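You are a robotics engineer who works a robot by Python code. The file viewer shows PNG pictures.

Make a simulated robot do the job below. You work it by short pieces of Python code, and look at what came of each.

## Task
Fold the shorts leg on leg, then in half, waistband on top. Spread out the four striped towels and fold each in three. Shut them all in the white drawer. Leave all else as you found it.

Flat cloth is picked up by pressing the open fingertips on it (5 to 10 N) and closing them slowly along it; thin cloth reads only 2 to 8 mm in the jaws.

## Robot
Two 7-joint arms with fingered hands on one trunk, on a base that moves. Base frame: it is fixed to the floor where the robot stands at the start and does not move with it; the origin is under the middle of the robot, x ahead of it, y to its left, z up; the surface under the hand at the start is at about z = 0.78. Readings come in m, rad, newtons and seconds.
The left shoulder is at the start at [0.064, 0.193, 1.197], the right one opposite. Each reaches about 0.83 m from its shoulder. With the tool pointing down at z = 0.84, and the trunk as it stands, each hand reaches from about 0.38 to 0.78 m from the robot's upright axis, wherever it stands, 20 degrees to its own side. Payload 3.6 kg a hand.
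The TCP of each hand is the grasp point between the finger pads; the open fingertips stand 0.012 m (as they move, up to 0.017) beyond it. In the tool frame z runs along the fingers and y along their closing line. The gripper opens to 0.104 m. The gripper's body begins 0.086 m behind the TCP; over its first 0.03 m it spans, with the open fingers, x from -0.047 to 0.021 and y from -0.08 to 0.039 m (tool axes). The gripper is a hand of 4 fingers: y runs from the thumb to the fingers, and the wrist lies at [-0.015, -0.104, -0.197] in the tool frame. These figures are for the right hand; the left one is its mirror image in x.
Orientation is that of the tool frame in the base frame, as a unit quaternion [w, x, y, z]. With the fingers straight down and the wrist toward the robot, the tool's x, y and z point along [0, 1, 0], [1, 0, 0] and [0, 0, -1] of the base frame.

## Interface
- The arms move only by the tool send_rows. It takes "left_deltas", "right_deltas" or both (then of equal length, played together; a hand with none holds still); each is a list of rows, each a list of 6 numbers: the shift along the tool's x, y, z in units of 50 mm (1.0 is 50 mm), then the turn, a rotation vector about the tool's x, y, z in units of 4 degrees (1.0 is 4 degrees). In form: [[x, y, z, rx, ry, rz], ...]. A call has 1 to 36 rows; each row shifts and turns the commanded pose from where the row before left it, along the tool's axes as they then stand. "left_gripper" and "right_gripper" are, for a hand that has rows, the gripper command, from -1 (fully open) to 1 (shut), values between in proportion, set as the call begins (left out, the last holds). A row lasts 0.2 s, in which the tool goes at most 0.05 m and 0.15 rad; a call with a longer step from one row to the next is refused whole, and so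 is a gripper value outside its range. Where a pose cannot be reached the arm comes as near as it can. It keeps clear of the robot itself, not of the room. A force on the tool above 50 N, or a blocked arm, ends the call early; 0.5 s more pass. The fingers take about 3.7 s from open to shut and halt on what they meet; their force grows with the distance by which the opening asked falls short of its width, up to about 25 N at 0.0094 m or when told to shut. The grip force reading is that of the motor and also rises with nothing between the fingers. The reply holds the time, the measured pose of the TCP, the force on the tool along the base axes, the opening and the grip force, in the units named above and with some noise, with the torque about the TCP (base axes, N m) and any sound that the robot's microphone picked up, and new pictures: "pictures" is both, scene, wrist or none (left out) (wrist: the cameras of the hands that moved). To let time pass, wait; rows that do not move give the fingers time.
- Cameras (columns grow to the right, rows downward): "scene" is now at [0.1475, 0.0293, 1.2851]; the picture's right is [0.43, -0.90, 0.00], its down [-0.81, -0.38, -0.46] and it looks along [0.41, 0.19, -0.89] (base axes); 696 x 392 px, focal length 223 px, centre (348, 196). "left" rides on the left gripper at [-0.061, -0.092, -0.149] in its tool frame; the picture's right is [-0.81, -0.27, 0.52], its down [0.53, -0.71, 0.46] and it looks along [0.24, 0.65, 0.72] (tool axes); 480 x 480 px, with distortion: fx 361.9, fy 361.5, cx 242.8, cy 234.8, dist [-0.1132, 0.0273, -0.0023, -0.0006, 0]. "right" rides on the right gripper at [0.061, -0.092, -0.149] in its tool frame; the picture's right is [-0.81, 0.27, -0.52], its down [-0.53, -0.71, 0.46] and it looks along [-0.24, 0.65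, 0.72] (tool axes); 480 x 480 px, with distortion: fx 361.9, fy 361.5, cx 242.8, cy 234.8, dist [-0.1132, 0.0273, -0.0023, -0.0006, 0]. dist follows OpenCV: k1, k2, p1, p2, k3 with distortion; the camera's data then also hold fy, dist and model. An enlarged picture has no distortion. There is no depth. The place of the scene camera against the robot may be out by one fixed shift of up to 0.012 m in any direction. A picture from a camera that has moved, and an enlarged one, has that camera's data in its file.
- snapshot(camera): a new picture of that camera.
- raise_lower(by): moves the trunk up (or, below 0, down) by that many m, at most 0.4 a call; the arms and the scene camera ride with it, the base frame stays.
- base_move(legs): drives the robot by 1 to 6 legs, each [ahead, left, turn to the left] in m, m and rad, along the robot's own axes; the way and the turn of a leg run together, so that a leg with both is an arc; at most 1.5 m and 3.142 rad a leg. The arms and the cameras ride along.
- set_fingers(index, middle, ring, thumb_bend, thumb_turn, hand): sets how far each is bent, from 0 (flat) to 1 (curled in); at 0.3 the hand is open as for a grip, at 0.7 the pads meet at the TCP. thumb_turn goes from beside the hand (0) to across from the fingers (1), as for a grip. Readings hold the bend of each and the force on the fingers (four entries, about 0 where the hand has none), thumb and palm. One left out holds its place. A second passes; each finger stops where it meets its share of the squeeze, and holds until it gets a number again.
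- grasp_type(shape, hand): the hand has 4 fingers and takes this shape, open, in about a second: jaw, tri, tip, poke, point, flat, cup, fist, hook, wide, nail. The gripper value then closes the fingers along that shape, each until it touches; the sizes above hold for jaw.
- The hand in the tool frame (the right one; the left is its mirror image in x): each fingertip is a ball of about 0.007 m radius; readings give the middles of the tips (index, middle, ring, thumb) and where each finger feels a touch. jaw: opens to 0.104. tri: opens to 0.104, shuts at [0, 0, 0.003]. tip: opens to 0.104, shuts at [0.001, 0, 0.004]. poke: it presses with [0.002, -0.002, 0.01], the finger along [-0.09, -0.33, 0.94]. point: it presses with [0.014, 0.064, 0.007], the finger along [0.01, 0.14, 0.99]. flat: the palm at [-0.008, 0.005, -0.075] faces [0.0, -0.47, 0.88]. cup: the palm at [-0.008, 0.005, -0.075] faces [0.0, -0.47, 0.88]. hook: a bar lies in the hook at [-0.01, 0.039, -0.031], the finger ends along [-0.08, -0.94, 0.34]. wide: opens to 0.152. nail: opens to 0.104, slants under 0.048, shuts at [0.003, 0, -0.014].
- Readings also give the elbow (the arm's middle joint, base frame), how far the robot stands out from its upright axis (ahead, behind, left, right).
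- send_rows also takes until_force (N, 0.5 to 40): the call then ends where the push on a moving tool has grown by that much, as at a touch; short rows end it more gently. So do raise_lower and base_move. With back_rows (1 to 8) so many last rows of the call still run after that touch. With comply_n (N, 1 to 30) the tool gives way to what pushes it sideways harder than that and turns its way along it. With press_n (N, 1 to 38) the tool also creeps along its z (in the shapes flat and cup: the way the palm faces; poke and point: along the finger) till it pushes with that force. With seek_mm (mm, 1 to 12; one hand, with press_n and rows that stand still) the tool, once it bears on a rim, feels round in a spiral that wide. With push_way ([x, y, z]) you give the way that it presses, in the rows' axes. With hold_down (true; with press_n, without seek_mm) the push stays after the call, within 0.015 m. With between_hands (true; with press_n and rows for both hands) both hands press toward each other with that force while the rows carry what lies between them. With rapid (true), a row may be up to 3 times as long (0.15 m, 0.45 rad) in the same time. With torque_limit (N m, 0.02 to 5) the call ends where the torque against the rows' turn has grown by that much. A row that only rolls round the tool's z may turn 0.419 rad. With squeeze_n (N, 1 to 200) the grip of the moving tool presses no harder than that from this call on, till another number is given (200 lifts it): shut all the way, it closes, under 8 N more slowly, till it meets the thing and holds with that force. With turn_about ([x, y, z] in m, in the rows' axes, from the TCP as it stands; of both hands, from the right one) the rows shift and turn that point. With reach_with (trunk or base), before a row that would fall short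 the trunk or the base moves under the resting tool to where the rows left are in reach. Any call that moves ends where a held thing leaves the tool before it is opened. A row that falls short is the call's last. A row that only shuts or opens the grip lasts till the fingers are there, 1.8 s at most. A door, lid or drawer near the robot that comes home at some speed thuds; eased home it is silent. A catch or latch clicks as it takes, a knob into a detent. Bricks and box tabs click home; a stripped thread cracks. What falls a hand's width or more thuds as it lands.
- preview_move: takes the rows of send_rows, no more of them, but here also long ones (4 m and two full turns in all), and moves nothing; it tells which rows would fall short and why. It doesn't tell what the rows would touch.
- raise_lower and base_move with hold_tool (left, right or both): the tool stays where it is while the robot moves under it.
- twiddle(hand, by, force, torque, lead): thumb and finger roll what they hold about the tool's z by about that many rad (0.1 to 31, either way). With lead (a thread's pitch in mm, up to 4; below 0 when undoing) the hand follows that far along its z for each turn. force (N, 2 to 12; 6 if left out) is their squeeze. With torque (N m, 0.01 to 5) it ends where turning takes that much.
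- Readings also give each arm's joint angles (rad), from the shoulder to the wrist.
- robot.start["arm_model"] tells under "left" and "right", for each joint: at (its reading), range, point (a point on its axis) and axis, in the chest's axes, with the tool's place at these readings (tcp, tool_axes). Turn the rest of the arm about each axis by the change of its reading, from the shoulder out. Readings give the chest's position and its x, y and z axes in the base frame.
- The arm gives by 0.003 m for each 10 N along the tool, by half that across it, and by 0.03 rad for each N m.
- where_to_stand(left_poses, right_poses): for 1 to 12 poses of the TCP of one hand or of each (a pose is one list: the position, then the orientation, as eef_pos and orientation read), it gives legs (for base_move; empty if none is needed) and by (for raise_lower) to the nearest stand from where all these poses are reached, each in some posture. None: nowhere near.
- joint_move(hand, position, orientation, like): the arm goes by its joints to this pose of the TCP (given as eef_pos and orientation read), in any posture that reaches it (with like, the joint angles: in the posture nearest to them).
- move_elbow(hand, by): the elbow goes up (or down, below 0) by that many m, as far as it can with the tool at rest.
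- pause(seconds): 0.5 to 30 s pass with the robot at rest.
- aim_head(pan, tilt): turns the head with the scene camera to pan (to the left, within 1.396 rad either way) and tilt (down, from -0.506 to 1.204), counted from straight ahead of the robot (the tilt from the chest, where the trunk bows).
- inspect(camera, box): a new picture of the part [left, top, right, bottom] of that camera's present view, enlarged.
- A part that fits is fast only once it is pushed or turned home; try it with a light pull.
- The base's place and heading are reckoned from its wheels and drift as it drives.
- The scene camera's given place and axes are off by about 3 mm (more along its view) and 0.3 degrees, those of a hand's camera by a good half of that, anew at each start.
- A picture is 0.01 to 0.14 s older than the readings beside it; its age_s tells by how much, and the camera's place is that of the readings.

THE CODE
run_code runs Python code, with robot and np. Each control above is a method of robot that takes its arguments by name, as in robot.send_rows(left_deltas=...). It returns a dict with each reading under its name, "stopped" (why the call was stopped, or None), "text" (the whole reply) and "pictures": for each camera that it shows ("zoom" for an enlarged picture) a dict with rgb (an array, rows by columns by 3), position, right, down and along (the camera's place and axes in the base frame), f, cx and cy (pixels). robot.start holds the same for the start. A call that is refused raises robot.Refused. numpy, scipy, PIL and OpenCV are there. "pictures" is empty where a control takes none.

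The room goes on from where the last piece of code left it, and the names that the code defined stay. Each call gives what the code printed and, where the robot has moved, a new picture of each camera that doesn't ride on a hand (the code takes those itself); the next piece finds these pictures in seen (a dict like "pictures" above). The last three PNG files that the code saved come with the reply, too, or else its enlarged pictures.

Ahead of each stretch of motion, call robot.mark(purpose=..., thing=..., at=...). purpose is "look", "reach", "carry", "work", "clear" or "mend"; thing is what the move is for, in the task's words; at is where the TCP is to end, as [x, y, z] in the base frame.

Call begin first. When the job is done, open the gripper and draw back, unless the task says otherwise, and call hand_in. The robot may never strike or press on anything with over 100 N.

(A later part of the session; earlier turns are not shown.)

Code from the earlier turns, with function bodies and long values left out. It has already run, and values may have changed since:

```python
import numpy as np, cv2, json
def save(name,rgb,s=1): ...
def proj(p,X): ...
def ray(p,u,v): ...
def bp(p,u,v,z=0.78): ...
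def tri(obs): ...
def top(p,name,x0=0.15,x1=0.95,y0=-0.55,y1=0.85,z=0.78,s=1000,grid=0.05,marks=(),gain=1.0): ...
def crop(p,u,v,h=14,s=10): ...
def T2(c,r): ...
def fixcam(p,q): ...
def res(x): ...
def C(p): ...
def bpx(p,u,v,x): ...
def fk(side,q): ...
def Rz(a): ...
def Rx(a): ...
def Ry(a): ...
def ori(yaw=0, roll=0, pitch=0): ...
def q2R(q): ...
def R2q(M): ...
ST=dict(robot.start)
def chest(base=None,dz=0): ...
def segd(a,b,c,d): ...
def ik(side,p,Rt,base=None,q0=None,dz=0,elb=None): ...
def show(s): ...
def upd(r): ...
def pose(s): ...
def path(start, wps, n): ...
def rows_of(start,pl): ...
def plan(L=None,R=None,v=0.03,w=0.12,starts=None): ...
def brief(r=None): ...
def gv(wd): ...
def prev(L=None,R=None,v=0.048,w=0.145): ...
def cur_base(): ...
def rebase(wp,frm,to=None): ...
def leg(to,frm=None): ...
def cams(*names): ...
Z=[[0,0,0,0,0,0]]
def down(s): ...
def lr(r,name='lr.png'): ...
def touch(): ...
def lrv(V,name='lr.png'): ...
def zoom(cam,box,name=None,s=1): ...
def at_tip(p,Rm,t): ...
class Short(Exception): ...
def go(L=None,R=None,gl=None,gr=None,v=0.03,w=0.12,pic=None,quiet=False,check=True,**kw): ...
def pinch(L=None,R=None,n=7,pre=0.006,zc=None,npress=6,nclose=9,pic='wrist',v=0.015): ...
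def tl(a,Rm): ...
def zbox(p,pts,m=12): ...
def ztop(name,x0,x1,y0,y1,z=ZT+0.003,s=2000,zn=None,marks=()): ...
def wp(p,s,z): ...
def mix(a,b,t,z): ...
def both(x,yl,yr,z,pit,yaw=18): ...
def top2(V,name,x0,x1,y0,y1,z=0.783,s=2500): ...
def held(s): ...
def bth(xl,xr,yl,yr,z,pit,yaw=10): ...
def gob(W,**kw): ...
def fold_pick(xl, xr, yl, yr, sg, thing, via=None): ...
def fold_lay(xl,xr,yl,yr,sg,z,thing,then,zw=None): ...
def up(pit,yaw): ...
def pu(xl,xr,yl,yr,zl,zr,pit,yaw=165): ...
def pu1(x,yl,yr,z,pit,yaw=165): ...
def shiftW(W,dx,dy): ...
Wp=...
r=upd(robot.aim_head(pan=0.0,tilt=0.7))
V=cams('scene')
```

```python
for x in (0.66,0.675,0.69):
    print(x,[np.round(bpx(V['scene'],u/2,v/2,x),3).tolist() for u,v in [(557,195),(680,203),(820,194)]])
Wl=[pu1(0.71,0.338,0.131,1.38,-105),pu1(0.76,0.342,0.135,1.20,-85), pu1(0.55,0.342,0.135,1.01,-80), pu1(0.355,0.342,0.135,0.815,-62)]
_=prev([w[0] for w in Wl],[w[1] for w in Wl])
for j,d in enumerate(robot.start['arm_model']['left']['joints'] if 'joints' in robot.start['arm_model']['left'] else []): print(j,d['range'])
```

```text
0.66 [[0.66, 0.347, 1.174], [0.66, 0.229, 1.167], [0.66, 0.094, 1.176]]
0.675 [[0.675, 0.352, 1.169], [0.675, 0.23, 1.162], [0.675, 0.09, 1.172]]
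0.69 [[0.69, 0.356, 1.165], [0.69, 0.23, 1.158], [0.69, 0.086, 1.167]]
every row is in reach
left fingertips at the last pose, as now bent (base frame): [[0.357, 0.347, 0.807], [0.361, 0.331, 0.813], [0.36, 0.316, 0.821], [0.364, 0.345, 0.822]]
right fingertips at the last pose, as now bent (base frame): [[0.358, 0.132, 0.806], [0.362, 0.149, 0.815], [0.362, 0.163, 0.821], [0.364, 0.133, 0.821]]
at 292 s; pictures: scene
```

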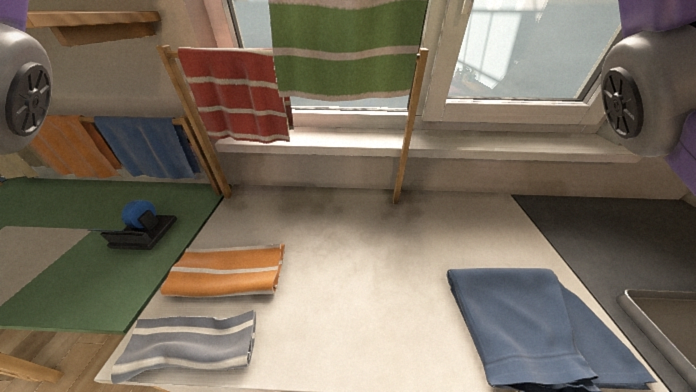

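```python
robot.mark(purpose='work',thing='green striped towel, spread out',at=[0.35,0.336,0.818])
Wl=[pu1(0.725,0.333,0.126,1.37,-105),pu1(0.77,0.336,0.129,1.215,-87),pu1(0.762,0.336,0.129,1.185,-85), pu1(0.55,0.336,0.129,0.99,-78), pu1(0.40,0.336,0.129,0.85,-66),pu1(0.352,0.336,0.129,0.818,-62)]
r=gob(Wl,v=0.032,pic='both')
lr(r); print(held('left'),held('right'))
V=cams('scene'); save('sc.png',V['scene']['rgb'],2)
```

```text
L [0.3522 0.3362 0.8185] F [0.5, 0.6, 0.3] w 0.0 gf 25.4 ff [0.1, 0.0, 0.0, 0.1, 0.0, 0.0] q [ 0.62  0.82 -1.07  2.49  0.15 -1.49 -1.69] el [0.137, 0.621, 0.97]
R [0.3552 0.1298 0.8181] F [0.1, 0.3, -0.1] w 0.0 gf 25.0 ff [0.1, 0.0, 0.0, 0.1, 0.1, 0.0] q [ 0.65  0.7  -1.1   2.45  0.11 -1.56 -1.7 ] el [0.145, -0.155, 0.947]
t 298.8 base [0.0173, 0.2206, 0.003] chest [0.0647, 0.218, 1.2043] stopped None {"left joints allow a turn about the tool's z of": [0.698, -2.618], "right joints allow a turn about the tool's z of": [2.443, -0.524]}
True True
at 299 s; pictures: scene, lr.png, sc.png
```

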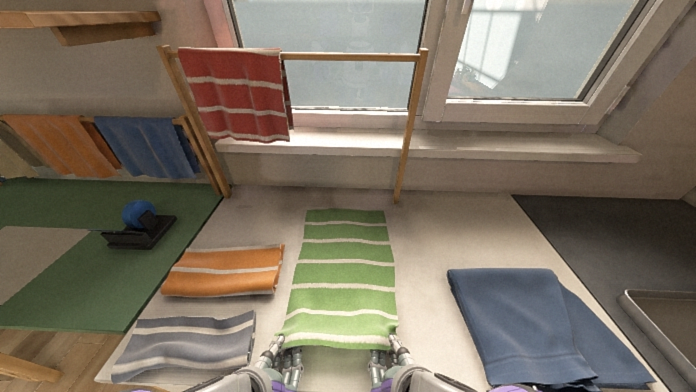

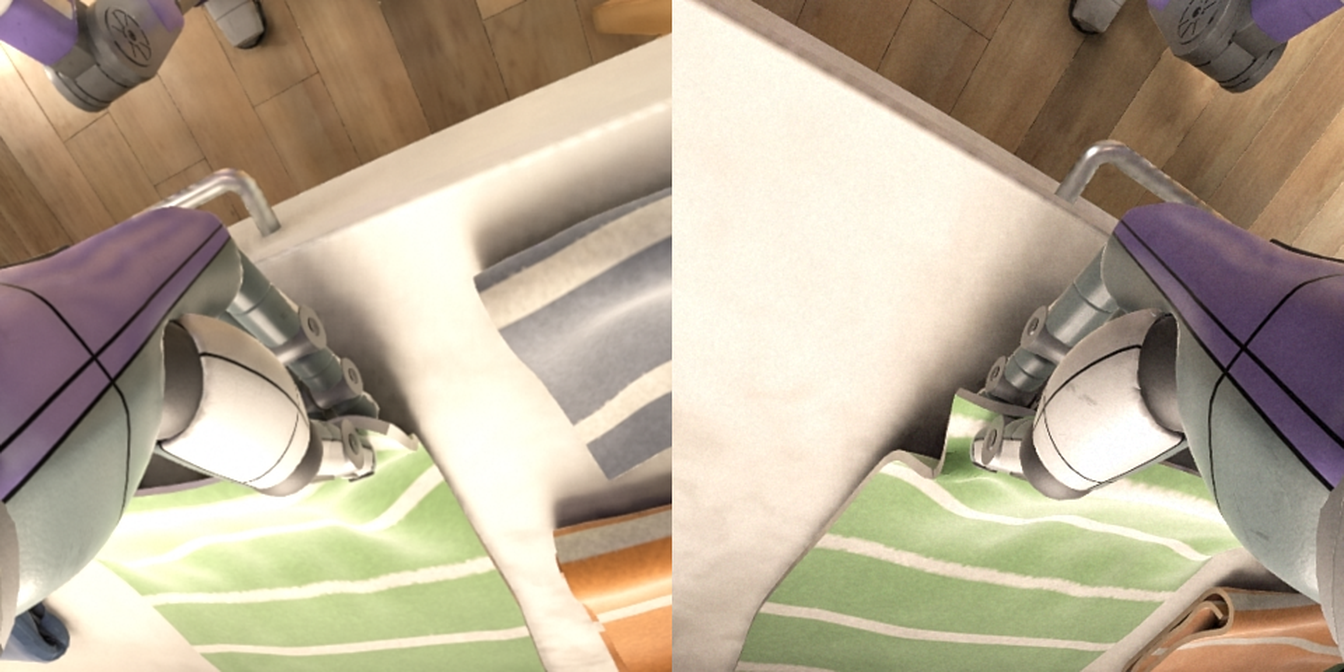

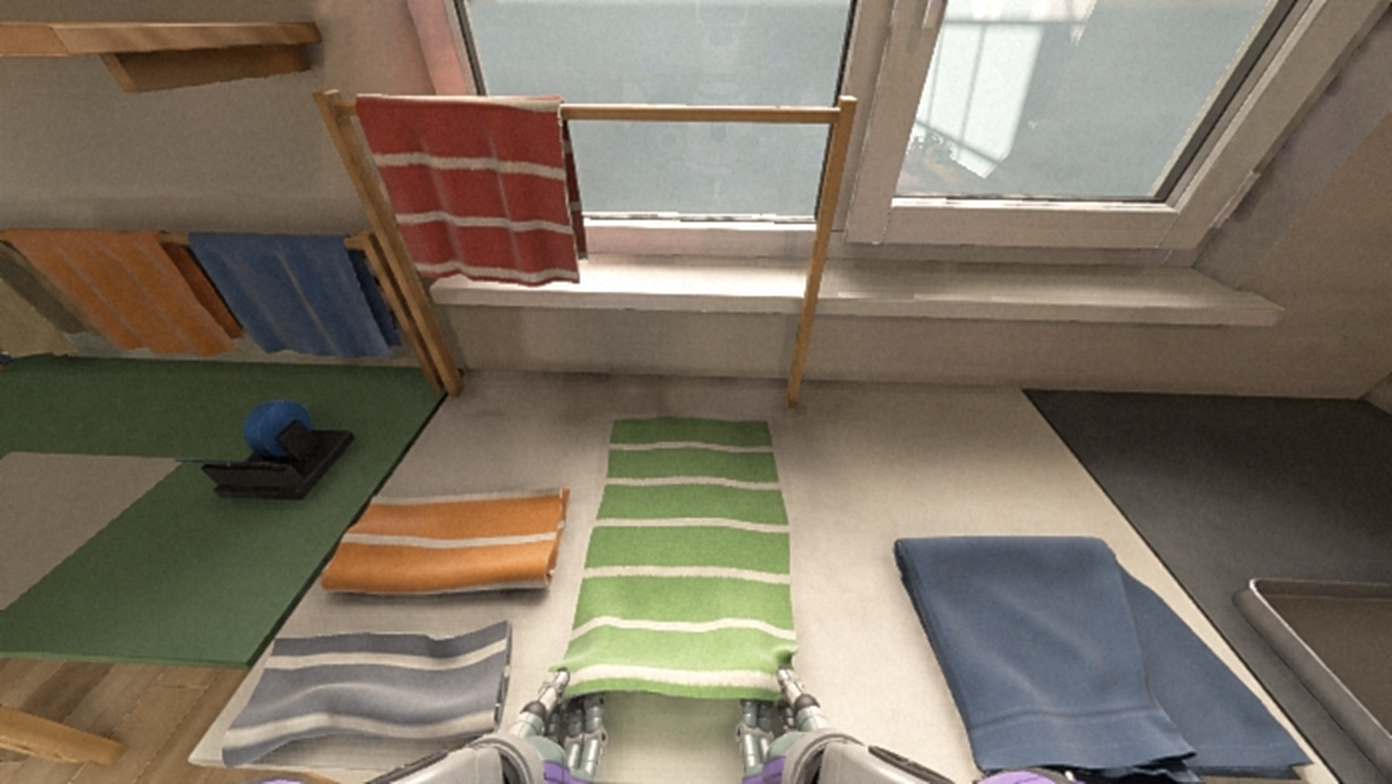

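```python
ztop('t.png',0.28,0.82,0.02,0.44,z=0.783,s=1600)
for u,v in [(614,421),(768,421),(690,418),(570,640),(795,638)]: print(np.round(bp(V['scene'],u/2,v/2,0.784),3))
```

```text
[0.754 0.349 0.784]
[0.754 0.089 0.784]
[0.761 0.221 0.784]
[0.409 0.35  0.784]
[0.41  0.104 0.784]
at 299 s; pictures: t.png
```

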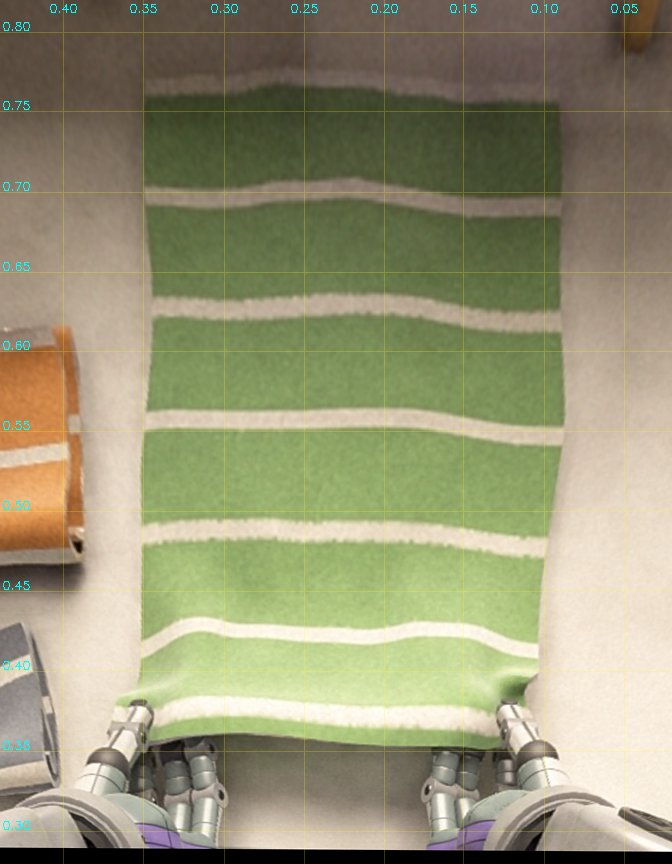

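```python
w=pu(0.338,0.336,0.336,0.127,0.814,0.814,-58)
try:
    r=gob([w],v=0.012)
    ok=True
except Short as e:
    print('short',e); ok=False
if ok:
    robot.mark(purpose='clear',thing='green striped towel, let go',at=[0.275,0.336,0.82])
    w=pu(0.338,0.336,0.336,0.127,0.819,0.819,-58)
    (pl,Rl),(pr,Rr)=w
    r=go(L=[(pl,Rl)],R=[(pr,Rr)],gl=gv(0.022),gr=gv(0.022),v=0.0013,pic='both')
    lr(r); touch()
```

```text
L [0.3382 0.3356 0.8141] F [0.4, 0.0, 0.3] w 0.0 gf 24.9 ff [0.1, 0.1, 0.0, 0.0, 0.0, 0.1] q [ 0.62  0.82 -1.06  2.5   0.22 -1.52 -1.68] el [0.137, 0.621, 0.97]
R [0.3362 0.1276 0.8137] F [0.1, 1.0, 0.1] w 0.0 gf 25.2 ff [0.0, 0.0, 0.1, 0.0, 0.0, 0.0] q [ 0.63  0.7  -1.1   2.48  0.17 -1.6  -1.69] el [0.142, -0.157, 0.948]
t 299.9 base [0.0172, 0.2206, 0.003] chest [0.0644, 0.218, 1.2043] stopped None {"left joints allow a turn about the tool's z of": [0.698, -2.618], "right joints allow a turn about the tool's z of": [2.269, -0.524]}
L [0.3388 0.3358 0.8176] F [0.5, 0.8, 0.3] w 0.0236 gf 0.0 ff [0.0, 0.0, 0.0, 0.0, 0.0, 0.1] q [ 0.63  0.82 -1.06  2.51  0.22 -1.54 -1.68] el [0.138, 0.621, 0.97]
R [0.336  0.1266 0.8191] F [-0.1, 0.0, -0.1] w 0.0224 gf 0.1 ff [0.1, 0.1, 0.0, 0.0, 0.0, 0.1] q [ 0.64  0.71 -1.09  2.49  0.18 -1.62 -1.69] el [0.143, -0.157, 0.949]
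t 301.6 base [0.0172, 0.2206, 0.003] chest [0.0643, 0.218, 1.2043] stopped None {"left joints allow a turn about the tool's z of": [0.524, 0.0], "right joints allow a turn about the tool's z of": [2.269, -0.524]}
left ff [0.0, 0.0, 0.0, 0.0, 0.0, 0.1] tips [[-0.0063, 0.0186, 0.004], [0.0108, 0.018, 0.0043], [0.0281, 0.0179, 0.0001], [-0.0005, -0.0192, 0.0024]]
right ff [0.1, 0.1, 0.0, 0.0, 0.0, 0.1] tips [[0.0055, 0.0173, 0.0045], [-0.0109, 0.0179, 0.004], [-0.0277, 0.0184, 0.0002], [-0.0001, -0.0193, 0.0031]]
at 302 s; pictures: scene, lr.png
```

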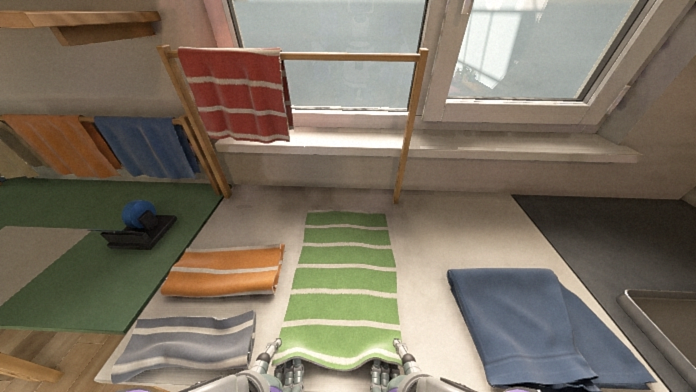

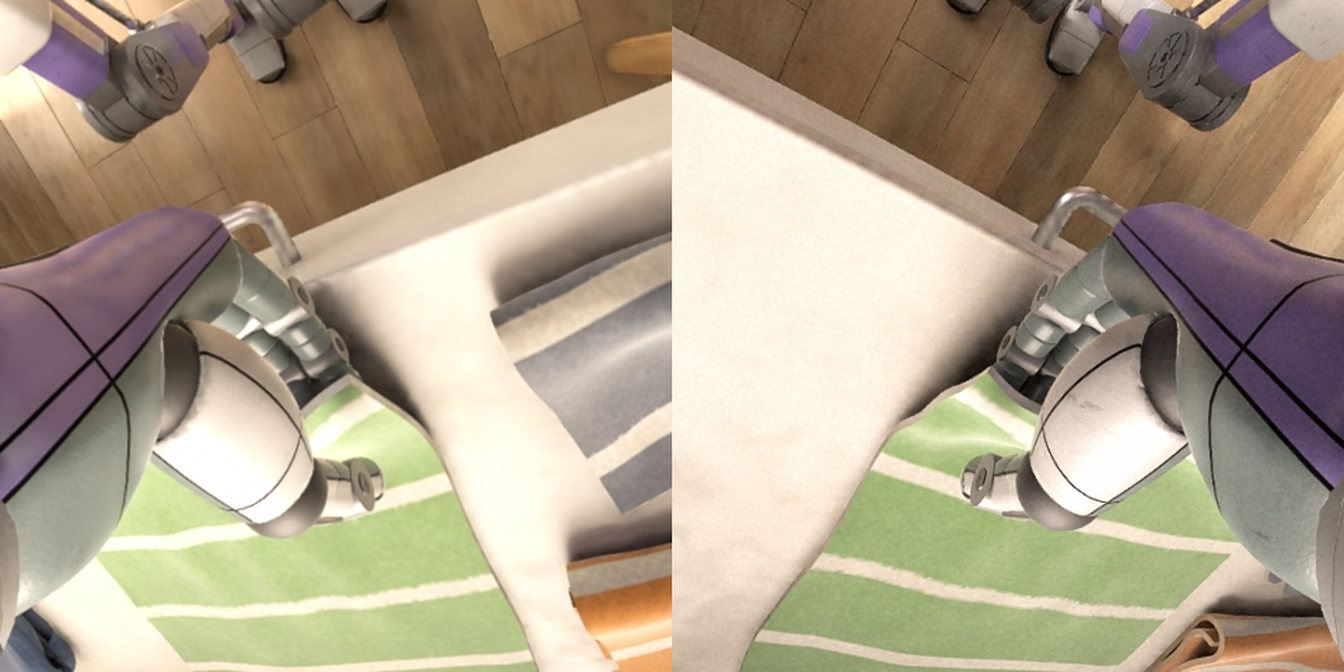

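```python
r=upd(robot.base_move(legs=[leg((-0.048,0.222,0))])); brief(r)
ztop('t.png',0.25,0.82,0.02,0.44,z=0.783,s=1600)
V=cams('left','right'); lrv(V)
```

```text
L [0.2752 0.3366 0.8173] F [0.3, 0.8, 0.3] w 0.0236 gf 0.0 ff [0.0, 0.1, 0.1, 0.0, 0.1, 0.0] q [ 0.63  0.82 -1.06  2.51  0.22 -1.54 -1.68] el [0.075, 0.623, 0.97]
R [0.2716 0.1269 0.8193] F [0.1, 0.0, 0.2] w 0.0224 gf 0.0 ff [0.1, 0.1, 0.0, 0.1, 0.0, 0.1] q [ 0.64  0.7  -1.09  2.49  0.18 -1.63 -1.7 ] el [0.079, -0.154, 0.948]
t 303.1 base [-0.0457, 0.2237, -0.007] chest [0.0005, 0.2199, 1.2043] stopped None {}
at 303 s; pictures: scene, t.png, lr.png
```

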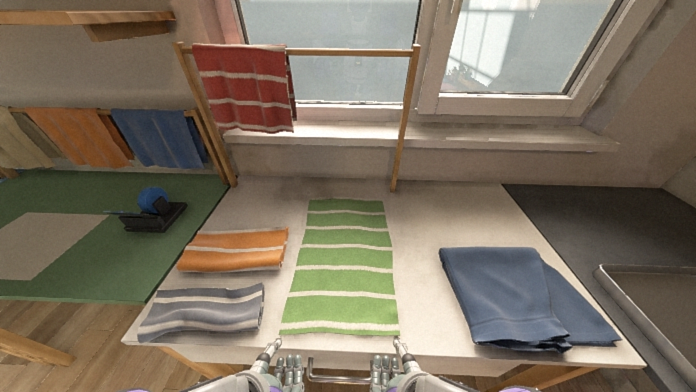

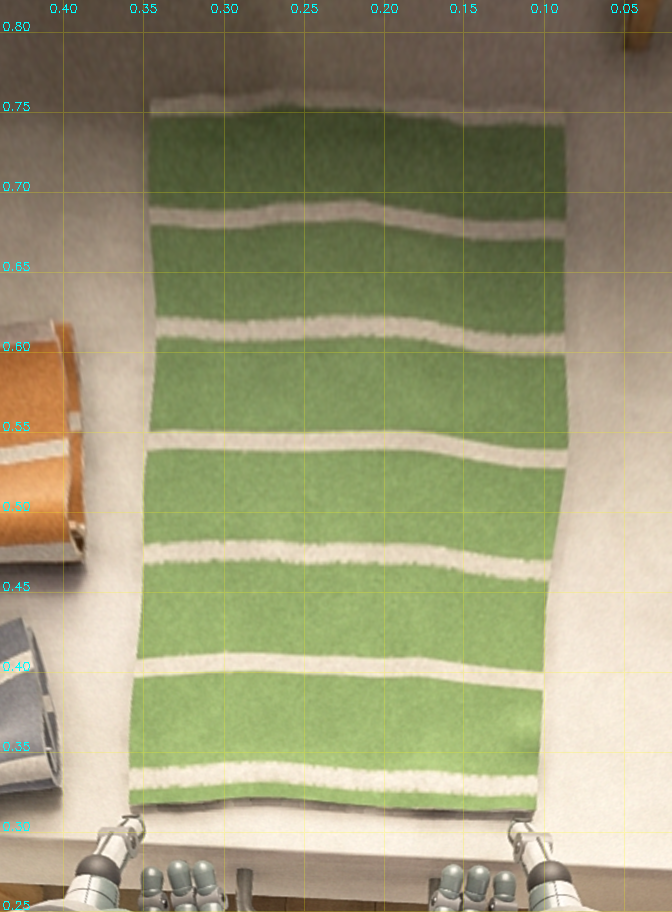

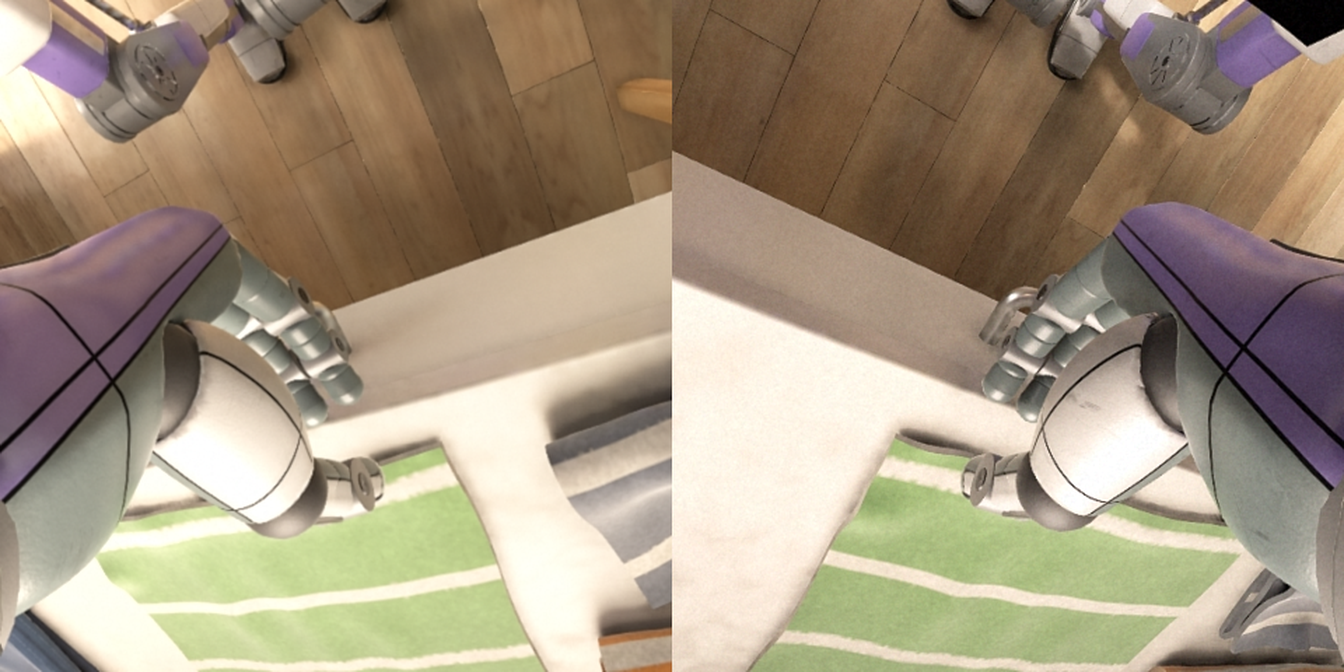

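```python
import dis,io,contextlib
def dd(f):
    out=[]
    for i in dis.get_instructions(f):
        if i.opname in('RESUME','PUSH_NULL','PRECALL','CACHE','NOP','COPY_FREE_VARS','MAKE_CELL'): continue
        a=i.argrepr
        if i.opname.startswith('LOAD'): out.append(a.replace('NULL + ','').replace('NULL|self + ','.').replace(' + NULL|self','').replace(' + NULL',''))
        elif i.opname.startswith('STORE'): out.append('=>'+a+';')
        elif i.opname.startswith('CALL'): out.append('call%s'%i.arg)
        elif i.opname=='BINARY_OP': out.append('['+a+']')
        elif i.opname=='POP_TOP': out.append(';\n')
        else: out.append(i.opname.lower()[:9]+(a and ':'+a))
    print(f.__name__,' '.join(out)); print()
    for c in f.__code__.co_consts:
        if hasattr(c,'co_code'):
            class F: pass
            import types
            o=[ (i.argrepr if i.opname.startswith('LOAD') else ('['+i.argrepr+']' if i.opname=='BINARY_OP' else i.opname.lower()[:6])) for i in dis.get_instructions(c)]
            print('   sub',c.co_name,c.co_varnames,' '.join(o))
dd(fold_pick); dd(fold_lay); dd(bth); dd(held)
```

```text
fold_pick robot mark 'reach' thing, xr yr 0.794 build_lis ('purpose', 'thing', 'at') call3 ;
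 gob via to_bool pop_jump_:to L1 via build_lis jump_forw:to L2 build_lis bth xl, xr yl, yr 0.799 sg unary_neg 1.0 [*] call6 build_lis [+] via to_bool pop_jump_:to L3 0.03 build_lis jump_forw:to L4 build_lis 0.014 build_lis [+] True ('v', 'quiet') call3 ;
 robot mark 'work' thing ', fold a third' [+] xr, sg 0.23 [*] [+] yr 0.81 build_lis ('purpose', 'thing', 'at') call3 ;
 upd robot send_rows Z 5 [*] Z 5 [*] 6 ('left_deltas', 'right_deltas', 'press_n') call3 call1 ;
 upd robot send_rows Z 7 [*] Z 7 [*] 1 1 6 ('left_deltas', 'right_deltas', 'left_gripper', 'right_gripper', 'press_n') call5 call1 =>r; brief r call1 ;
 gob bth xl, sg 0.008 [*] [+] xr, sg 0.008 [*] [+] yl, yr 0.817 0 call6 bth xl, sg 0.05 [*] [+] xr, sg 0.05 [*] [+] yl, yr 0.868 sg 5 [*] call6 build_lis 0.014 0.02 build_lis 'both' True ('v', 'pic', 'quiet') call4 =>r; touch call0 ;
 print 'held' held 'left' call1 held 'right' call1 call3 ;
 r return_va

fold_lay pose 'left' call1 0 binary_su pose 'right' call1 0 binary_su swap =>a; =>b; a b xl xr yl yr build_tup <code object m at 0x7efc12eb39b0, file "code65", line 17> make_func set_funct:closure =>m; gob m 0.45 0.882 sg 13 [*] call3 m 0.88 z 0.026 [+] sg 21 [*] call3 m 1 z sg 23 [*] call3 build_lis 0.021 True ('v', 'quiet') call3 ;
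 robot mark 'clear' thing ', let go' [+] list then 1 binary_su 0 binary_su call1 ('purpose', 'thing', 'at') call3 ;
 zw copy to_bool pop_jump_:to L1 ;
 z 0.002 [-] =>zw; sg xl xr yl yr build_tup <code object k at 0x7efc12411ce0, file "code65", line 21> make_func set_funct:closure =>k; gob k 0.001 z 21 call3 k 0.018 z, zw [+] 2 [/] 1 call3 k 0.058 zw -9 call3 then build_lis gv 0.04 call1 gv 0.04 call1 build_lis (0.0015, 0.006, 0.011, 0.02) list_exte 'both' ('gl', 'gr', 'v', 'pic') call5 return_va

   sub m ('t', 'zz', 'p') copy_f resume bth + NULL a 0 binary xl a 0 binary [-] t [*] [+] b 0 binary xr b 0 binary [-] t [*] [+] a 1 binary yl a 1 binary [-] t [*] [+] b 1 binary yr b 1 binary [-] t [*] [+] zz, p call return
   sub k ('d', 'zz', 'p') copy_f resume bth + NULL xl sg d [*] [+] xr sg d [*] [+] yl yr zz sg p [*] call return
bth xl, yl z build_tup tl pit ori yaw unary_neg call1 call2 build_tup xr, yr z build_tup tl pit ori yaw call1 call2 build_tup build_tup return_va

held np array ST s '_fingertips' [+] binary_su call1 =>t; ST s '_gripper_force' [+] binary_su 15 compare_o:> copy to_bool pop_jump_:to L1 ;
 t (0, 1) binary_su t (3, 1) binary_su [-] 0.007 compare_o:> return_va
at 303 s; pictures: none, as the robot has not moved
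```

```python
xl,xr,yl,yr=0.329,0.323,0.332,0.131
via=[pu(0.325,0.32,0.335,0.125,0.86,0.86,-38,110),pu(0.335,0.329,0.333,0.129,0.85,0.85,-14,50),bth(xl,xr,yl,yr,0.825,-1)]
Wt=via+[bth(xl,xr,yl,yr,0.799,-1),bth(xl+0.05,xr+0.05,yl,yr,0.868,5),bth(0.46,0.45,yl,yr,0.882,13),bth(0.561,0.552,0.32,0.113,0.808,23),bth(0.62,0.61,0.32,0.113,0.806,-9)]
_=prev([w[0] for w in Wt],[w[1] for w in Wt])
for s,k in(('left',0),('right',1)):
    q=None
    for w in Wt:
        try:
            o=ik(s,w[k][0],w[k][1],q0=q)
            print(s,o if not isinstance(o,tuple) else [np.round(x,2) for x in o])
            q=o[0] if isinstance(o,tuple) else None
        except Exception as e: print(e); break
```

```text
ray([0.0194, 0.4124, 1.1956]), 'el': array([0.034 , 0.6224, 0.9634]), 'wr': array([0.2333, 0.4225, 1.028 ]), 'tcp': array([0.335, 0.333, 0.85 ]), 'loc': array([[ 0.02  ,  0.1246,  0.    ],
       [ 0.02  ,  0.1926,  0.    ],
       [ 0.0456,  0.2582, -0.0616],
       [ 0.1332,  0.4027, -0.2031],
       [ 0.1995,  0.3441, -0.1643],
       [ 0.2854,  0.2038, -0.0579],
       [ 0.3301,  0.1786, -0.078 ]])}
left {'q': array([ 0.3144,  0.35  , -0.3902,  2.3937,  0.0407, -1.4938,  0.3762]), 'err': np.float64(0.0001939746382251704), 'sh': array([0.0194, 0.4124, 1.1956]), 'el': array([0.0064, 0.5091, 0.8978]), 'wr': array([0.2253, 0.3647, 1.0206]), 'tcp': array([0.329, 0.332, 0.825]), 'loc': array([[ 0.02  ,  0.1246,  0.    ],
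       [ 0.02  ,  0.1926,  0.    ],
       [ 0.0472,  0.2247, -0.0836],
       [ 0.1375,  0.2892, -0.274 ],
       [ 0.2009,  0.2428, -0.2178],
       [ 0.2817,  0.1459, -0.0679],
       [ 0.3306,  0.1404, -0.0924]])}
left {'q': array([ 0.2709,  0.3508, -0.3936,  2.3282,  0.0173, -1.3906,  0.3759]), 'err': np.float64(6.50403016499127e-05), 'sh': array([0.0194, 0.4124, 1.1956]), 'el': array([-0.0065,  0.5093,  0.8987]), 'wr': array([0.2253, 0.3648, 0.9945]), 'tcp': array([0.329, 0.332, 0.799]), 'loc': array([[ 0.02  ,  0.1246,  0.    ],
       [ 0.02  ,  0.1926,  0.    ],
       [ 0.0435,  0.2248, -0.0846],
       [ 0.1254,  0.2894, -0.2788],
       [ 0.1953,  0.2435, -0.2302],
       [ 0.2931,  0.146 , -0.0913],
       [ 0.342 ,  0.1405, -0.1159]])}
left {'q': array([ 0.6272,  0.2941, -0.3557,  2.2718,  0.2225, -1.7661,  0.3566]), 'err': np.float64(9.44484588757921e-05), 'sh': array([0.0194, 0.4124, 1.1956]), 'el': array([0.0998, 0.4928, 0.9036]), 'wr': array([0.2963, 0.3648, 1.0733]), 'tcp': array([0.379, 0.332, 0.868]), 'loc': array([[ 0.02  ,  0.1246,  0.    ],
       [ 0.02  ,  0.1926,  0.    ],
       [ 0.0726,  0.2197, -0.0725],
       [ 0.2191,  0.2734, -0.2281],
       [ 0.2712,  0.2328, -0.1575],
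       [ 0.3227,  0.1463,  0.0105],
       [ 0.3688,  0.1408, -0.019 ]])}
left {'q': array([ 0.9418,  0.2216, -0.339 ,  1.8754,  0.3439, -1.8272,  0.2946]), 'err': np.float64(0.0001575021858100147), 'sh': array([0.0194, 0.4124, 1.1956]), 'el': array([0.1886, 0.4708, 0.9384]), 'wr': array([0.4066, 0.3648, 1.0967]), 'tcp': array([0.46 , 0.332, 0.882]), 'loc': array([[ 0.02  ,  0.1246,  0.    ],
       [ 0.02  ,  0.1926,  0.    ],
       [ 0.0938,  0.2132, -0.0537],
       [ 0.284 ,  0.2518, -0.1581],
       [ 0.3435,  0.2204, -0.0887],
       [ 0.4119,  0.1469,  0.0795],
       [ 0.4534,  0.1413,  0.0439]])}
left {'q': array([ 1.2734,  0.0789, -0.3876,  0.9936,  0.3733, -1.4974,  0.1354]), 'err': np.float64(4.548403976461606e-06), 'sh': array([0.0194, 0.4124, 1.1956]), 'el': array([0.2666, 0.4249, 1.0033]), 'wr': array([0.5458, 0.3528, 1.0287]), 'tcp': array([0.561, 0.32 , 0.808]), 'loc': array([[ 0.02  ,  0.1246,  0.    ],
       [ 0.02  ,  0.1926,  0.    ],
       [ 0.1092,  0.2   , -0.0273],
       [ 0.3261,  0.2063, -0.0656],
       [ 0.4157,  0.189 , -0.0337],
       [ 0.5668,  0.1356,  0.079 ],
       [ 0.6015,  0.13  ,  0.0367]])}
left {'q': array([ 1.0498,  0.1405, -0.4128,  1.2629,  0.1669, -0.9902,  0.2078]), 'err': np.float64(0.0001134939021202777), 'sh': array([0.0194, 0.4124, 1.1956]), 'el': array([0.2169, 0.4436, 0.9543]), 'wr': array([0.49  , 0.3528, 0.9852]), 'tcp': array([0.62 , 0.32 , 0.806]), 'loc': array([[ 0.02  ,  0.1246,  0.    ],
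       [ 0.02  ,  0.1926,  0.    ],
       [ 0.1003,  0.2057, -0.0461],
       [ 0.3027,  0.2248, -0.1314],
       [ 0.3904,  0.2012, -0.0984],
       [ 0.5355,  0.1353,  0.0155],
       [ 0.5874,  0.1299, -0.002 ]])}
right {'q': array([ 0.8427,  1.0049, -0.9165,  2.4238,  0.8021, -0.983 , -0.9341]), 'err': np.float64(8.622887697377673e-06), 'sh': array([0.0176, 0.0272, 1.1956]), 'el': array([ 0.1041, -0.2242,  1.0297]), 'wr': array([0.2379, 0.032 , 1.0461]), 'tcp': array([0.32 , 0.125, 0.86 ]), 'loc': array([[ 0.02  , -0.1246,  0.    ],
       [ 0.02  , -0.1926,  0.    ],
       [ 0.0574, -0.2717, -0.0334],
       [ 0.1712, -0.4436, -0.1111],
       [ 0.2258, -0.3661, -0.0925],
       [ 0.2834, -0.1867, -0.0387],
       [ 0.3176, -0.1556, -0.0683]])}
right {'q': array([ 0.4258,  0.6959, -0.491 ,  2.4144,  0.4786, -1.1298, -0.0561]), 'err': np.float64(2.282849080882493e-06), 'sh': array([0.0176, 0.0272, 1.1956]), 'el': array([ 0.0363, -0.1624,  0.9468]), 'wr': array([0.2273, 0.0393, 1.0279]), 'tcp': array([0.329, 0.129, 0.85 ]), 'loc': array([[ 0.02  , -0.1246,  0.    ],
       [ 0.02  , -0.1926,  0.    ],
       [ 0.0496, -0.2527, -0.0654],
       [ 0.146 , -0.3821, -0.2155],
       [ 0.2073, -0.3204, -0.1735],
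       [ 0.2818, -0.1795, -0.0597],
       [ 0.3261, -0.154 , -0.0799]])}
right {'q': array([ 0.3269,  0.2886, -0.4658,  2.3861, -0.0416, -1.5206,  0.3804]), 'err': np.float64(9.373258632000271e-07), 'sh': array([0.0176, 0.0272, 1.1956]), 'el': array([ 0.0058, -0.049 ,  0.8919]), 'wr': array([0.2193, 0.0981, 1.0204]), 'tcp': array([0.323, 0.131, 0.825]), 'loc': array([[ 0.02  , -0.1246,  0.    ],
       [ 0.02  , -0.1926,  0.    ],
       [ 0.0488, -0.2193, -0.085 ],
       [ 0.1419, -0.2688, -0.2785],
       [ 0.2023, -0.2192, -0.2217],
       [ 0.2776, -0.1208, -0.07  ],
       [ 0.3264, -0.1148, -0.0945]])}
right {'q': array([ 0.2821,  0.2919, -0.4641,  2.3216, -0.0611, -1.416 ,  0.3819]), 'err': np.float64(0.00012535035228257346), 'sh': array([0.0176, 0.0272, 1.1956]), 'el': array([-0.0078, -0.05  ,  0.8929]), 'wr': array([0.2193, 0.0981, 0.9945]), 'tcp': array([0.323, 0.131, 0.799]), 'loc': array([[ 0.02  , -0.1246,  0.    ],
       [ 0.02  , -0.1926,  0.    ],
       [ 0.0449, -0.2196, -0.0861],
       [ 0.1293, -0.2699, -0.2834],
       [ 0.1962, -0.2206, -0.2342],
       [ 0.2888, -0.1208, -0.0934],
       [ 0.3376, -0.1148, -0.1179]])}
right {'q': array([ 0.6351,  0.2309, -0.4195,  2.2691,  0.1486, -1.7902,  0.3659]), 'err': np.float64(0.00015488122326914622), 'sh': array([0.0176, 0.0272, 1.1956]), 'el': array([ 0.0998, -0.033 ,  0.8993]), 'wr': array([0.2903, 0.0981, 1.0733]), 'tcp': array([0.373, 0.131, 0.868]), 'loc': array([[ 0.02  , -0.1246,  0.    ],
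       [ 0.02  , -0.1926,  0.    ],
       [ 0.074 , -0.2141, -0.0734],
       [ 0.2233, -0.2524, -0.2309],
       [ 0.2725, -0.2086, -0.1603],
       [ 0.3184, -0.1203,  0.0084],
       [ 0.3644, -0.1144, -0.0211]])}
right {'q': array([ 0.9329,  0.1632, -0.3767,  1.8946,  0.2888, -1.85  ,  0.3165]), 'err': np.float64(5.419260780382262e-07), 'sh': array([0.0176, 0.0272, 1.1956]), 'el': array([ 0.1851, -0.0137,  0.9339]), 'wr': array([0.3967, 0.0981, 1.0967]), 'tcp': array([0.45 , 0.131, 0.882]), 'loc': array([[ 0.02  , -0.1246,  0.    ],
       [ 0.02  , -0.1926,  0.    ],
       [ 0.0942, -0.2079, -0.055 ],
       [ 0.2849, -0.2327, -0.1626],
       [ 0.3417, -0.1974, -0.0929],
       [ 0.4041, -0.1199,  0.0758],
       [ 0.4455, -0.114 ,  0.0402]])}
right {'q': array([ 1.2422,  0.0939, -0.3893,  1.0565,  0.379 , -1.5231,  0.1388]), 'err': np.float64(0.00016448694312374193), 'sh': array([0.0176, 0.0272, 1.1956]), 'el': array([0.2582, 0.0078, 0.9958]), 'wr': array([0.5366, 0.08  , 1.0287]), 'tcp': array([0.552, 0.113, 0.808]), 'loc': array([[ 0.02  , -0.1246,  0.    ],
       [ 0.02  , -0.1926,  0.    ],
       [ 0.1082, -0.2014, -0.0301],
       [ 0.3237, -0.2109, -0.0751],
       [ 0.4122, -0.1926, -0.0408],
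       [ 0.5597, -0.1372,  0.0755],
       [ 0.5943, -0.1314,  0.0333]])}
right {'q': array([ 1.0217,  0.1556, -0.4134,  1.3142,  0.1743, -1.0074,  0.205 ]), 'err': np.float64(6.341515337957696e-05), 'sh': array([0.0176, 0.0272, 1.1956]), 'el': array([ 0.2075, -0.0105,  0.9492]), 'wr': array([0.4801, 0.08  , 0.9851]), 'tcp': array([0.61 , 0.113, 0.806]), 'loc': array([[ 0.02  , -0.1246,  0.    ],
       [ 0.02  , -0.1926,  0.    ],
       [ 0.0989, -0.2072, -0.0483],
       [ 0.2984, -0.2294, -0.1391],
       [ 0.3853, -0.205 , -0.1045],
       [ 0.5278, -0.1375,  0.0117],
       [ 0.5795, -0.1316, -0.0058]])}
at 303 s; pictures: scene
```

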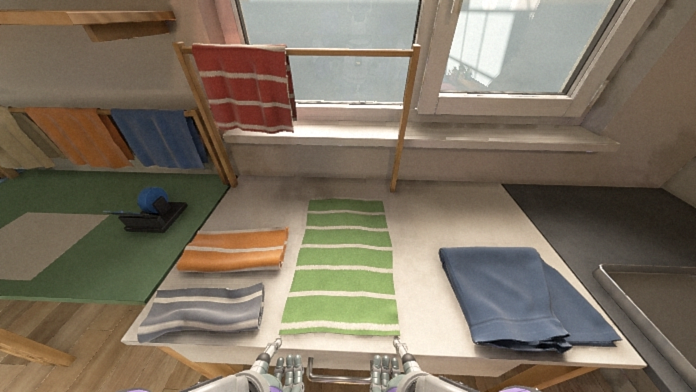

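```python
def pv(Wt):
    with contextlib.redirect_stdout(io.StringIO()):
        r=prev([w[0] for w in Wt],[w[1] for w in Wt])
    print(r['text'].split('\nleft fingertips')[0])
def qs(Wt,base=None,sides=('left','right')):
    for s,k in(('left',0),('right',1)):
        if s not in sides: continue
        q=None
        for w in Wt:
            o=ik(s,w[k][0],w[k][1],base=base,q0=q); q=o['q']
            print(s[0],np.round(w[k][0],3),np.round(q,2),'err %.3f'%o['err'])
def fold_pick2(xl,xr,yl,yr,sg,thing,plift=None):
    robot.mark(purpose='work',thing=thing+', fold a third',at=[xr+sg*0.23,yr,0.81])
    upd(robot.send_rows(left_deltas=Z*5,right_deltas=Z*5,press_n=6))
    r=upd(robot.send_rows(left_deltas=Z*7,right_deltas=Z*7,left_gripper=1,right_gripper=1,press_n=6)); brief(r)
    r=gob([bth(xl+sg*0.008,xr+sg*0.008,yl,yr,0.817,0 if plift is None else min(0,plift)),bth(xl+sg*0.05,xr+sg*0.05,yl,yr,0.865,sg*5 if plift is None else plift)],v=[0.014,0.02],pic='both',quiet=True)
    touch(); print('held',held('left'),held('right')); return r
def fold_lay2(xl,xr,yl,yr,sg,z,thing,then,zw=None,pits=(13,21,23)):
    a,b=pose('left')[0],pose('right')[0]
    m=lambda t,zz,p: bth(a[0]+(xl-a[0])*t,b[0]+(xr-b[0])*t,a[1]+(yl-a[1])*t,b[1]+(yr-b[1])*t,zz,p)
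    gob([m(0.45,0.88,sg*pits[0]),m(0.88,z+0.026,sg*pits[1]),m(1,z,sg*pits[2])],v=0.021,quiet=True)
    robot.mark(purpose='clear',thing=thing+', let go',at=list(then[1][0]))
    zw=zw or z-0.002
    k=lambda d,zz,p: bth(xl+sg*d,xr+sg*d,yl,yr,zz,sg*p)
    return gob([k(0.001,z,pits[2]-2),k(0.018,(z+zw)/2,1),k(0.058,zw,-9),then],gl=gv(0.04),gr=gv(0.04),v=[0.0015,0.006,0.011,0.02],pic='both')
print([ (j['range']) for j in robot.start['arm_model']['left']] if isinstance(robot.start['arm_model']['left'],list) else robot.start['arm_model']['left'])
Wt=via+[bth(xl,xr,yl,yr,0.799,-1),bth(xl+0.05,xr+0.05,yl,yr,0.865,0),bth(0.46,0.45,yl,yr,0.88,5),bth(0.54,0.53,0.32,0.115,0.834,19),bth(0.561,0.552,0.32,0.113,0.808,23),bth(0.62,0.61,0.32,0.113,0.806,-9)]
pv(Wt); qs(Wt[3:])
```

```text
{'at': [-0.22637, 0.42621, 0.38432, 2.49128, 0.50841, -1.22103, 0.1309], 'range': [[-1.15192, 2.96706], [-0.40143, 2.56563], [-2.56563, 2.56563], [0.03491, 2.51327], [-2.86234, 2.86234], [-2.00713, 2.00713], [-3.00197, 3.00197]], 'point': [[0.02, 0.1246, 0.0], [0.02, 0.1926, 0.0], [0.0009, 0.2313, -0.083], [-0.0164, 0.3316, -0.2785], [0.0691, 0.3355, -0.2336], [0.2122, 0.3115, -0.102], [0.2611, 0.3116, -0.1272]], 'axis': [[0.0, -1.0, 0.0], [0.9745, 0.0, -0.2245], [0.2044, -0.4135, 0.8873], [0.2794, -0.8441, -0.4577], [-0.7306, 0.1224, -0.6717], [-0.0592, -0.9914, -0.1163], [-0.8894, -0.0005, 0.4572]], 'slides': [False, False, False, False, False, False, False], 'tcp': [0.392, 0.2967, -0.2342], 'tool_axes': [[-0.0005, 1.0, 0.0002], [0.9004, 0.0004, 0.4351], [0.4351, 0.0004, -0.9004]]}
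every row is in reach
l [0.329 0.332 0.799] [ 0.27  0.35 -0.39  2.33  0.02 -1.39  0.38] err 0.000
l [0.379 0.332 0.865] [ 0.55  0.29 -0.35  2.31  0.15 -1.66  0.33] err 0.000
l [0.46  0.332 0.88 ] [ 0.84  0.22 -0.33  1.98  0.25 -1.72  0.27] err 0.000
l [0.54  0.32  0.834] [ 1.16  0.1  -0.35  1.3   0.32 -1.61  0.17] err 0.000
l [0.561 0.32  0.808] [ 1.27  0.06 -0.35  1.    0.34 -1.51  0.12] err 0.000
l [0.62  0.32  0.806] [ 1.04  0.12 -0.38  1.26  0.15 -0.99  0.18] err 0.000
r [0.323 0.131 0.799] [ 0.28  0.29 -0.46  2.32 -0.06 -1.42  0.38] err 0.000
r [0.373 0.131 0.865] [ 0.55  0.22 -0.41  2.31  0.06 -1.69  0.32] err 0.000
r [0.45  0.131 0.88 ] [ 0.83  0.14 -0.35  2.    0.17 -1.75  0.26] err 0.000
r [0.53  0.115 0.834] [ 1.12  0.08 -0.31  1.35  0.29 -1.64  0.14] err 0.000
r [0.552 0.113 0.808] [ 1.23  0.05 -0.31  1.06  0.3  -1.54  0.09] err 0.000
r [0.61  0.113 0.806] [ 1.    0.1  -0.33  1.31  0.14 -1.02  0.13] err 0.000
at 303 s; pictures: scene
```

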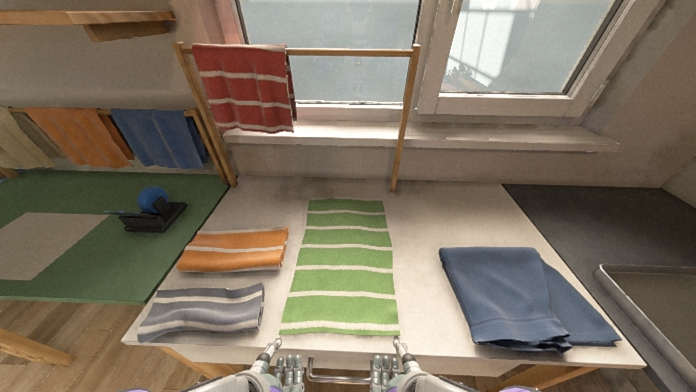

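```python
robot.mark(purpose='reach',thing='green striped towel, near corners',at=[xr,yr,0.794])
r=gob(via+[bth(xl,xr,yl,yr,0.799,-1)],gl=gv(0.04),gr=gv(0.04),v=[0.03,0.03,0.03,0.014],w=0.14,pic='both')
lr(r); touch()
```

```text
L [0.3286 0.3321 0.7991] F [0.3, 0.4, 0.3] w 0.0404 gf 0.0 ff [0.0, 0.0, 0.0, 0.1, 0.0, 0.0] q [ 0.22  0.22 -0.3   2.33  0.   -1.39  0.22] el [-0.023, 0.473, 0.891]
R [0.3223 0.1314 0.7992] F [0.3, 0.2, 0.2] w 0.04 gf 0.1 ff [0.0, 0.0, 0.0, 0.0, 0.0, 0.0] q [ 0.25  0.22 -0.41  2.32 -0.07 -1.41  0.3 ] el [-0.018, -0.031, 0.89]
t 308.4 base [-0.0459, 0.2237, -0.007] chest [-0.0003, 0.2199, 1.2045] stopped None {"left joints allow a turn about the tool's z of": [4.887, -0.349], "right joints allow a turn about the tool's z of": [0.349, -4.887]}
left ff [0.0, 0.0, 0.0, 0.1, 0.0, 0.0] tips [[-0.006, 0.0272, 0.0044], [0.0112, 0.0273, 0.0041], [0.0277, 0.0272, -0.0004], [0.0004, -0.0278, 0.0031]]
right ff [0.0, 0.0, 0.0, 0.0, 0.0, 0.0] tips [[0.0063, 0.0261, 0.0035], [-0.0109, 0.0262, 0.003], [-0.0272, 0.0278, 0.001], [-0.0005, -0.0283, 0.0025]]
at 308 s; pictures: scene, lr.png
```

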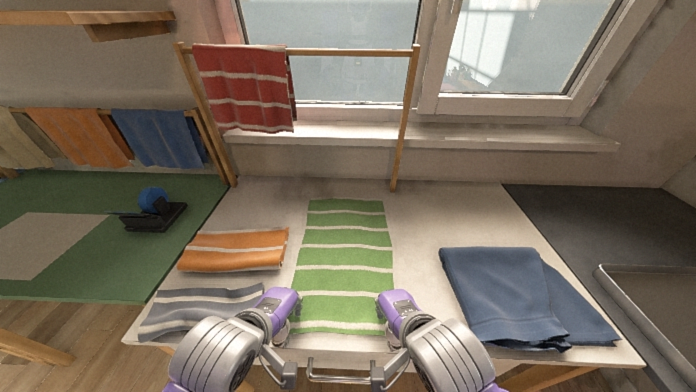

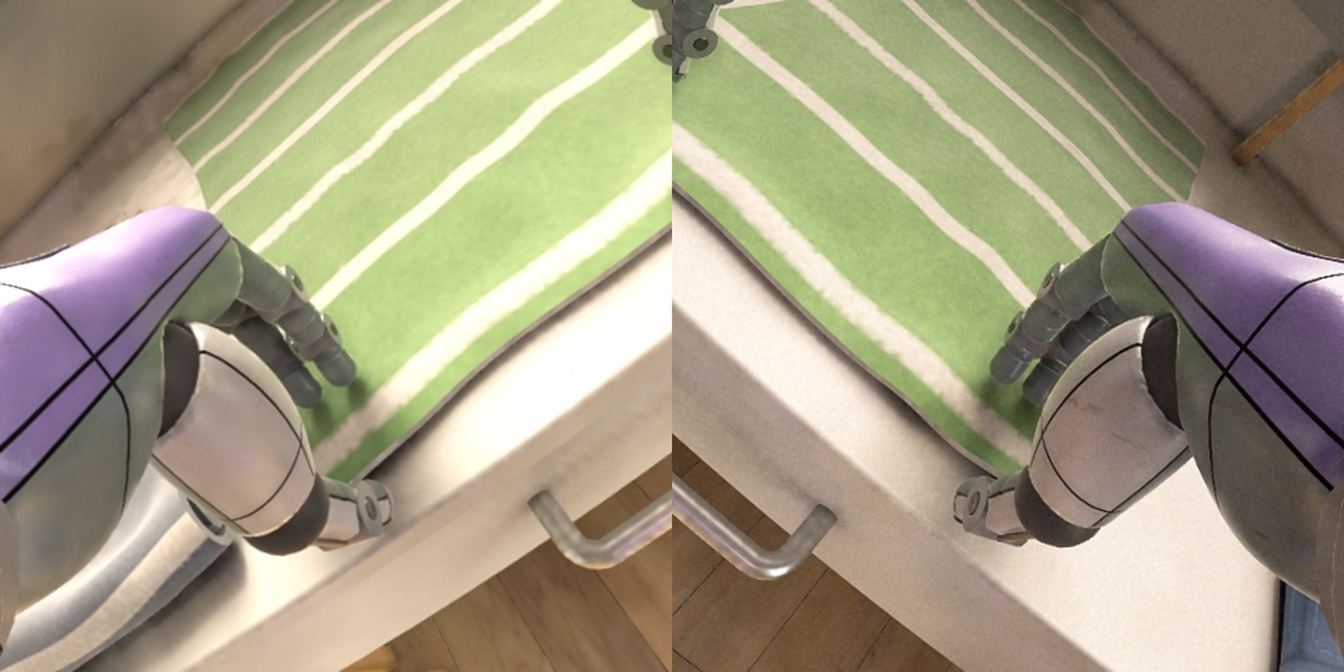

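```python
V=cams('left','right')
print([np.round(bp(V['left'],u/1.4,v/1.4,0.78),3).tolist() for u,v in [(420,522),(560,418),(330,590)]], 'hem',np.round(bp(V['left'],380/1.4,460/1.4,0.783),3))
p,R=pose('left'); print('thumb',np.round(p+R@np.array(ST['left_fingertips'][3]),3))
r=fold_pick2(xl,xr,yl,yr,+1,'green striped towel',plift=0)
lr(r)
ztop('t.png',0.25,0.82,0.02,0.44,z=0.783,s=1600)
```

```text
[[0.292, 0.33, 0.78], [0.29, 0.272, 0.78], [0.292, 0.372, 0.78]] hem [0.319 0.331 0.783]
thumb [0.301 0.337 0.795]
L [0.3293 0.3319 0.7961] F [0.5, -0.1, 6.1] w 0.0 gf 25.1 ff [0.0, 0.0, 0.0, 0.0, 0.0, 0.1] q [ 0.22  0.22 -0.3   2.32  0.   -1.37  0.22] el [-0.025, 0.473, 0.891]
R [0.322  0.1318 0.7954] F [-0.1, 0.4, 6.4] w 0.0 gf 25.1 ff [0.0, 0.1, 0.0, 0.0, 0.1, 0.0] q [ 0.24  0.22 -0.42  2.31 -0.07 -1.39  0.3 ] el [-0.02, -0.031, 0.89]
t 313.5 base [-0.0459, 0.2237, -0.007] chest [-0.001, 0.2199, 1.2045] stopped None {'left_mean force': [0.49, -0.11, 6.2], 'right_mean force': [-0.19, 0.68, 6.11], "left joints allow a turn about the tool's z of": [4.887, -0.349], "right joints allow a turn about the tool's z of": [0.349, -4.887]}
left ff [0.1, 0.0, 0.0, 0.1, 0.0, 0.0] tips [[-0.0062, 0.0046, 0.0051], [0.0111, 0.004, 0.0041], [0.0279, -0.001, 0.0001], [-0.0009, -0.0099, 0.0041]]
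right ff [0.0, 0.0, 0.1, 0.1, 0.0, 0.0] tips [[0.0059, 0.0058, 0.0045], [-0.01, 0.0043, 0.0031], [-0.0267, -0.0001, -0.0001], [0.002, -0.0092, 0.0032]]
held True True
at 316 s; pictures: scene, lr.png, t.png
```

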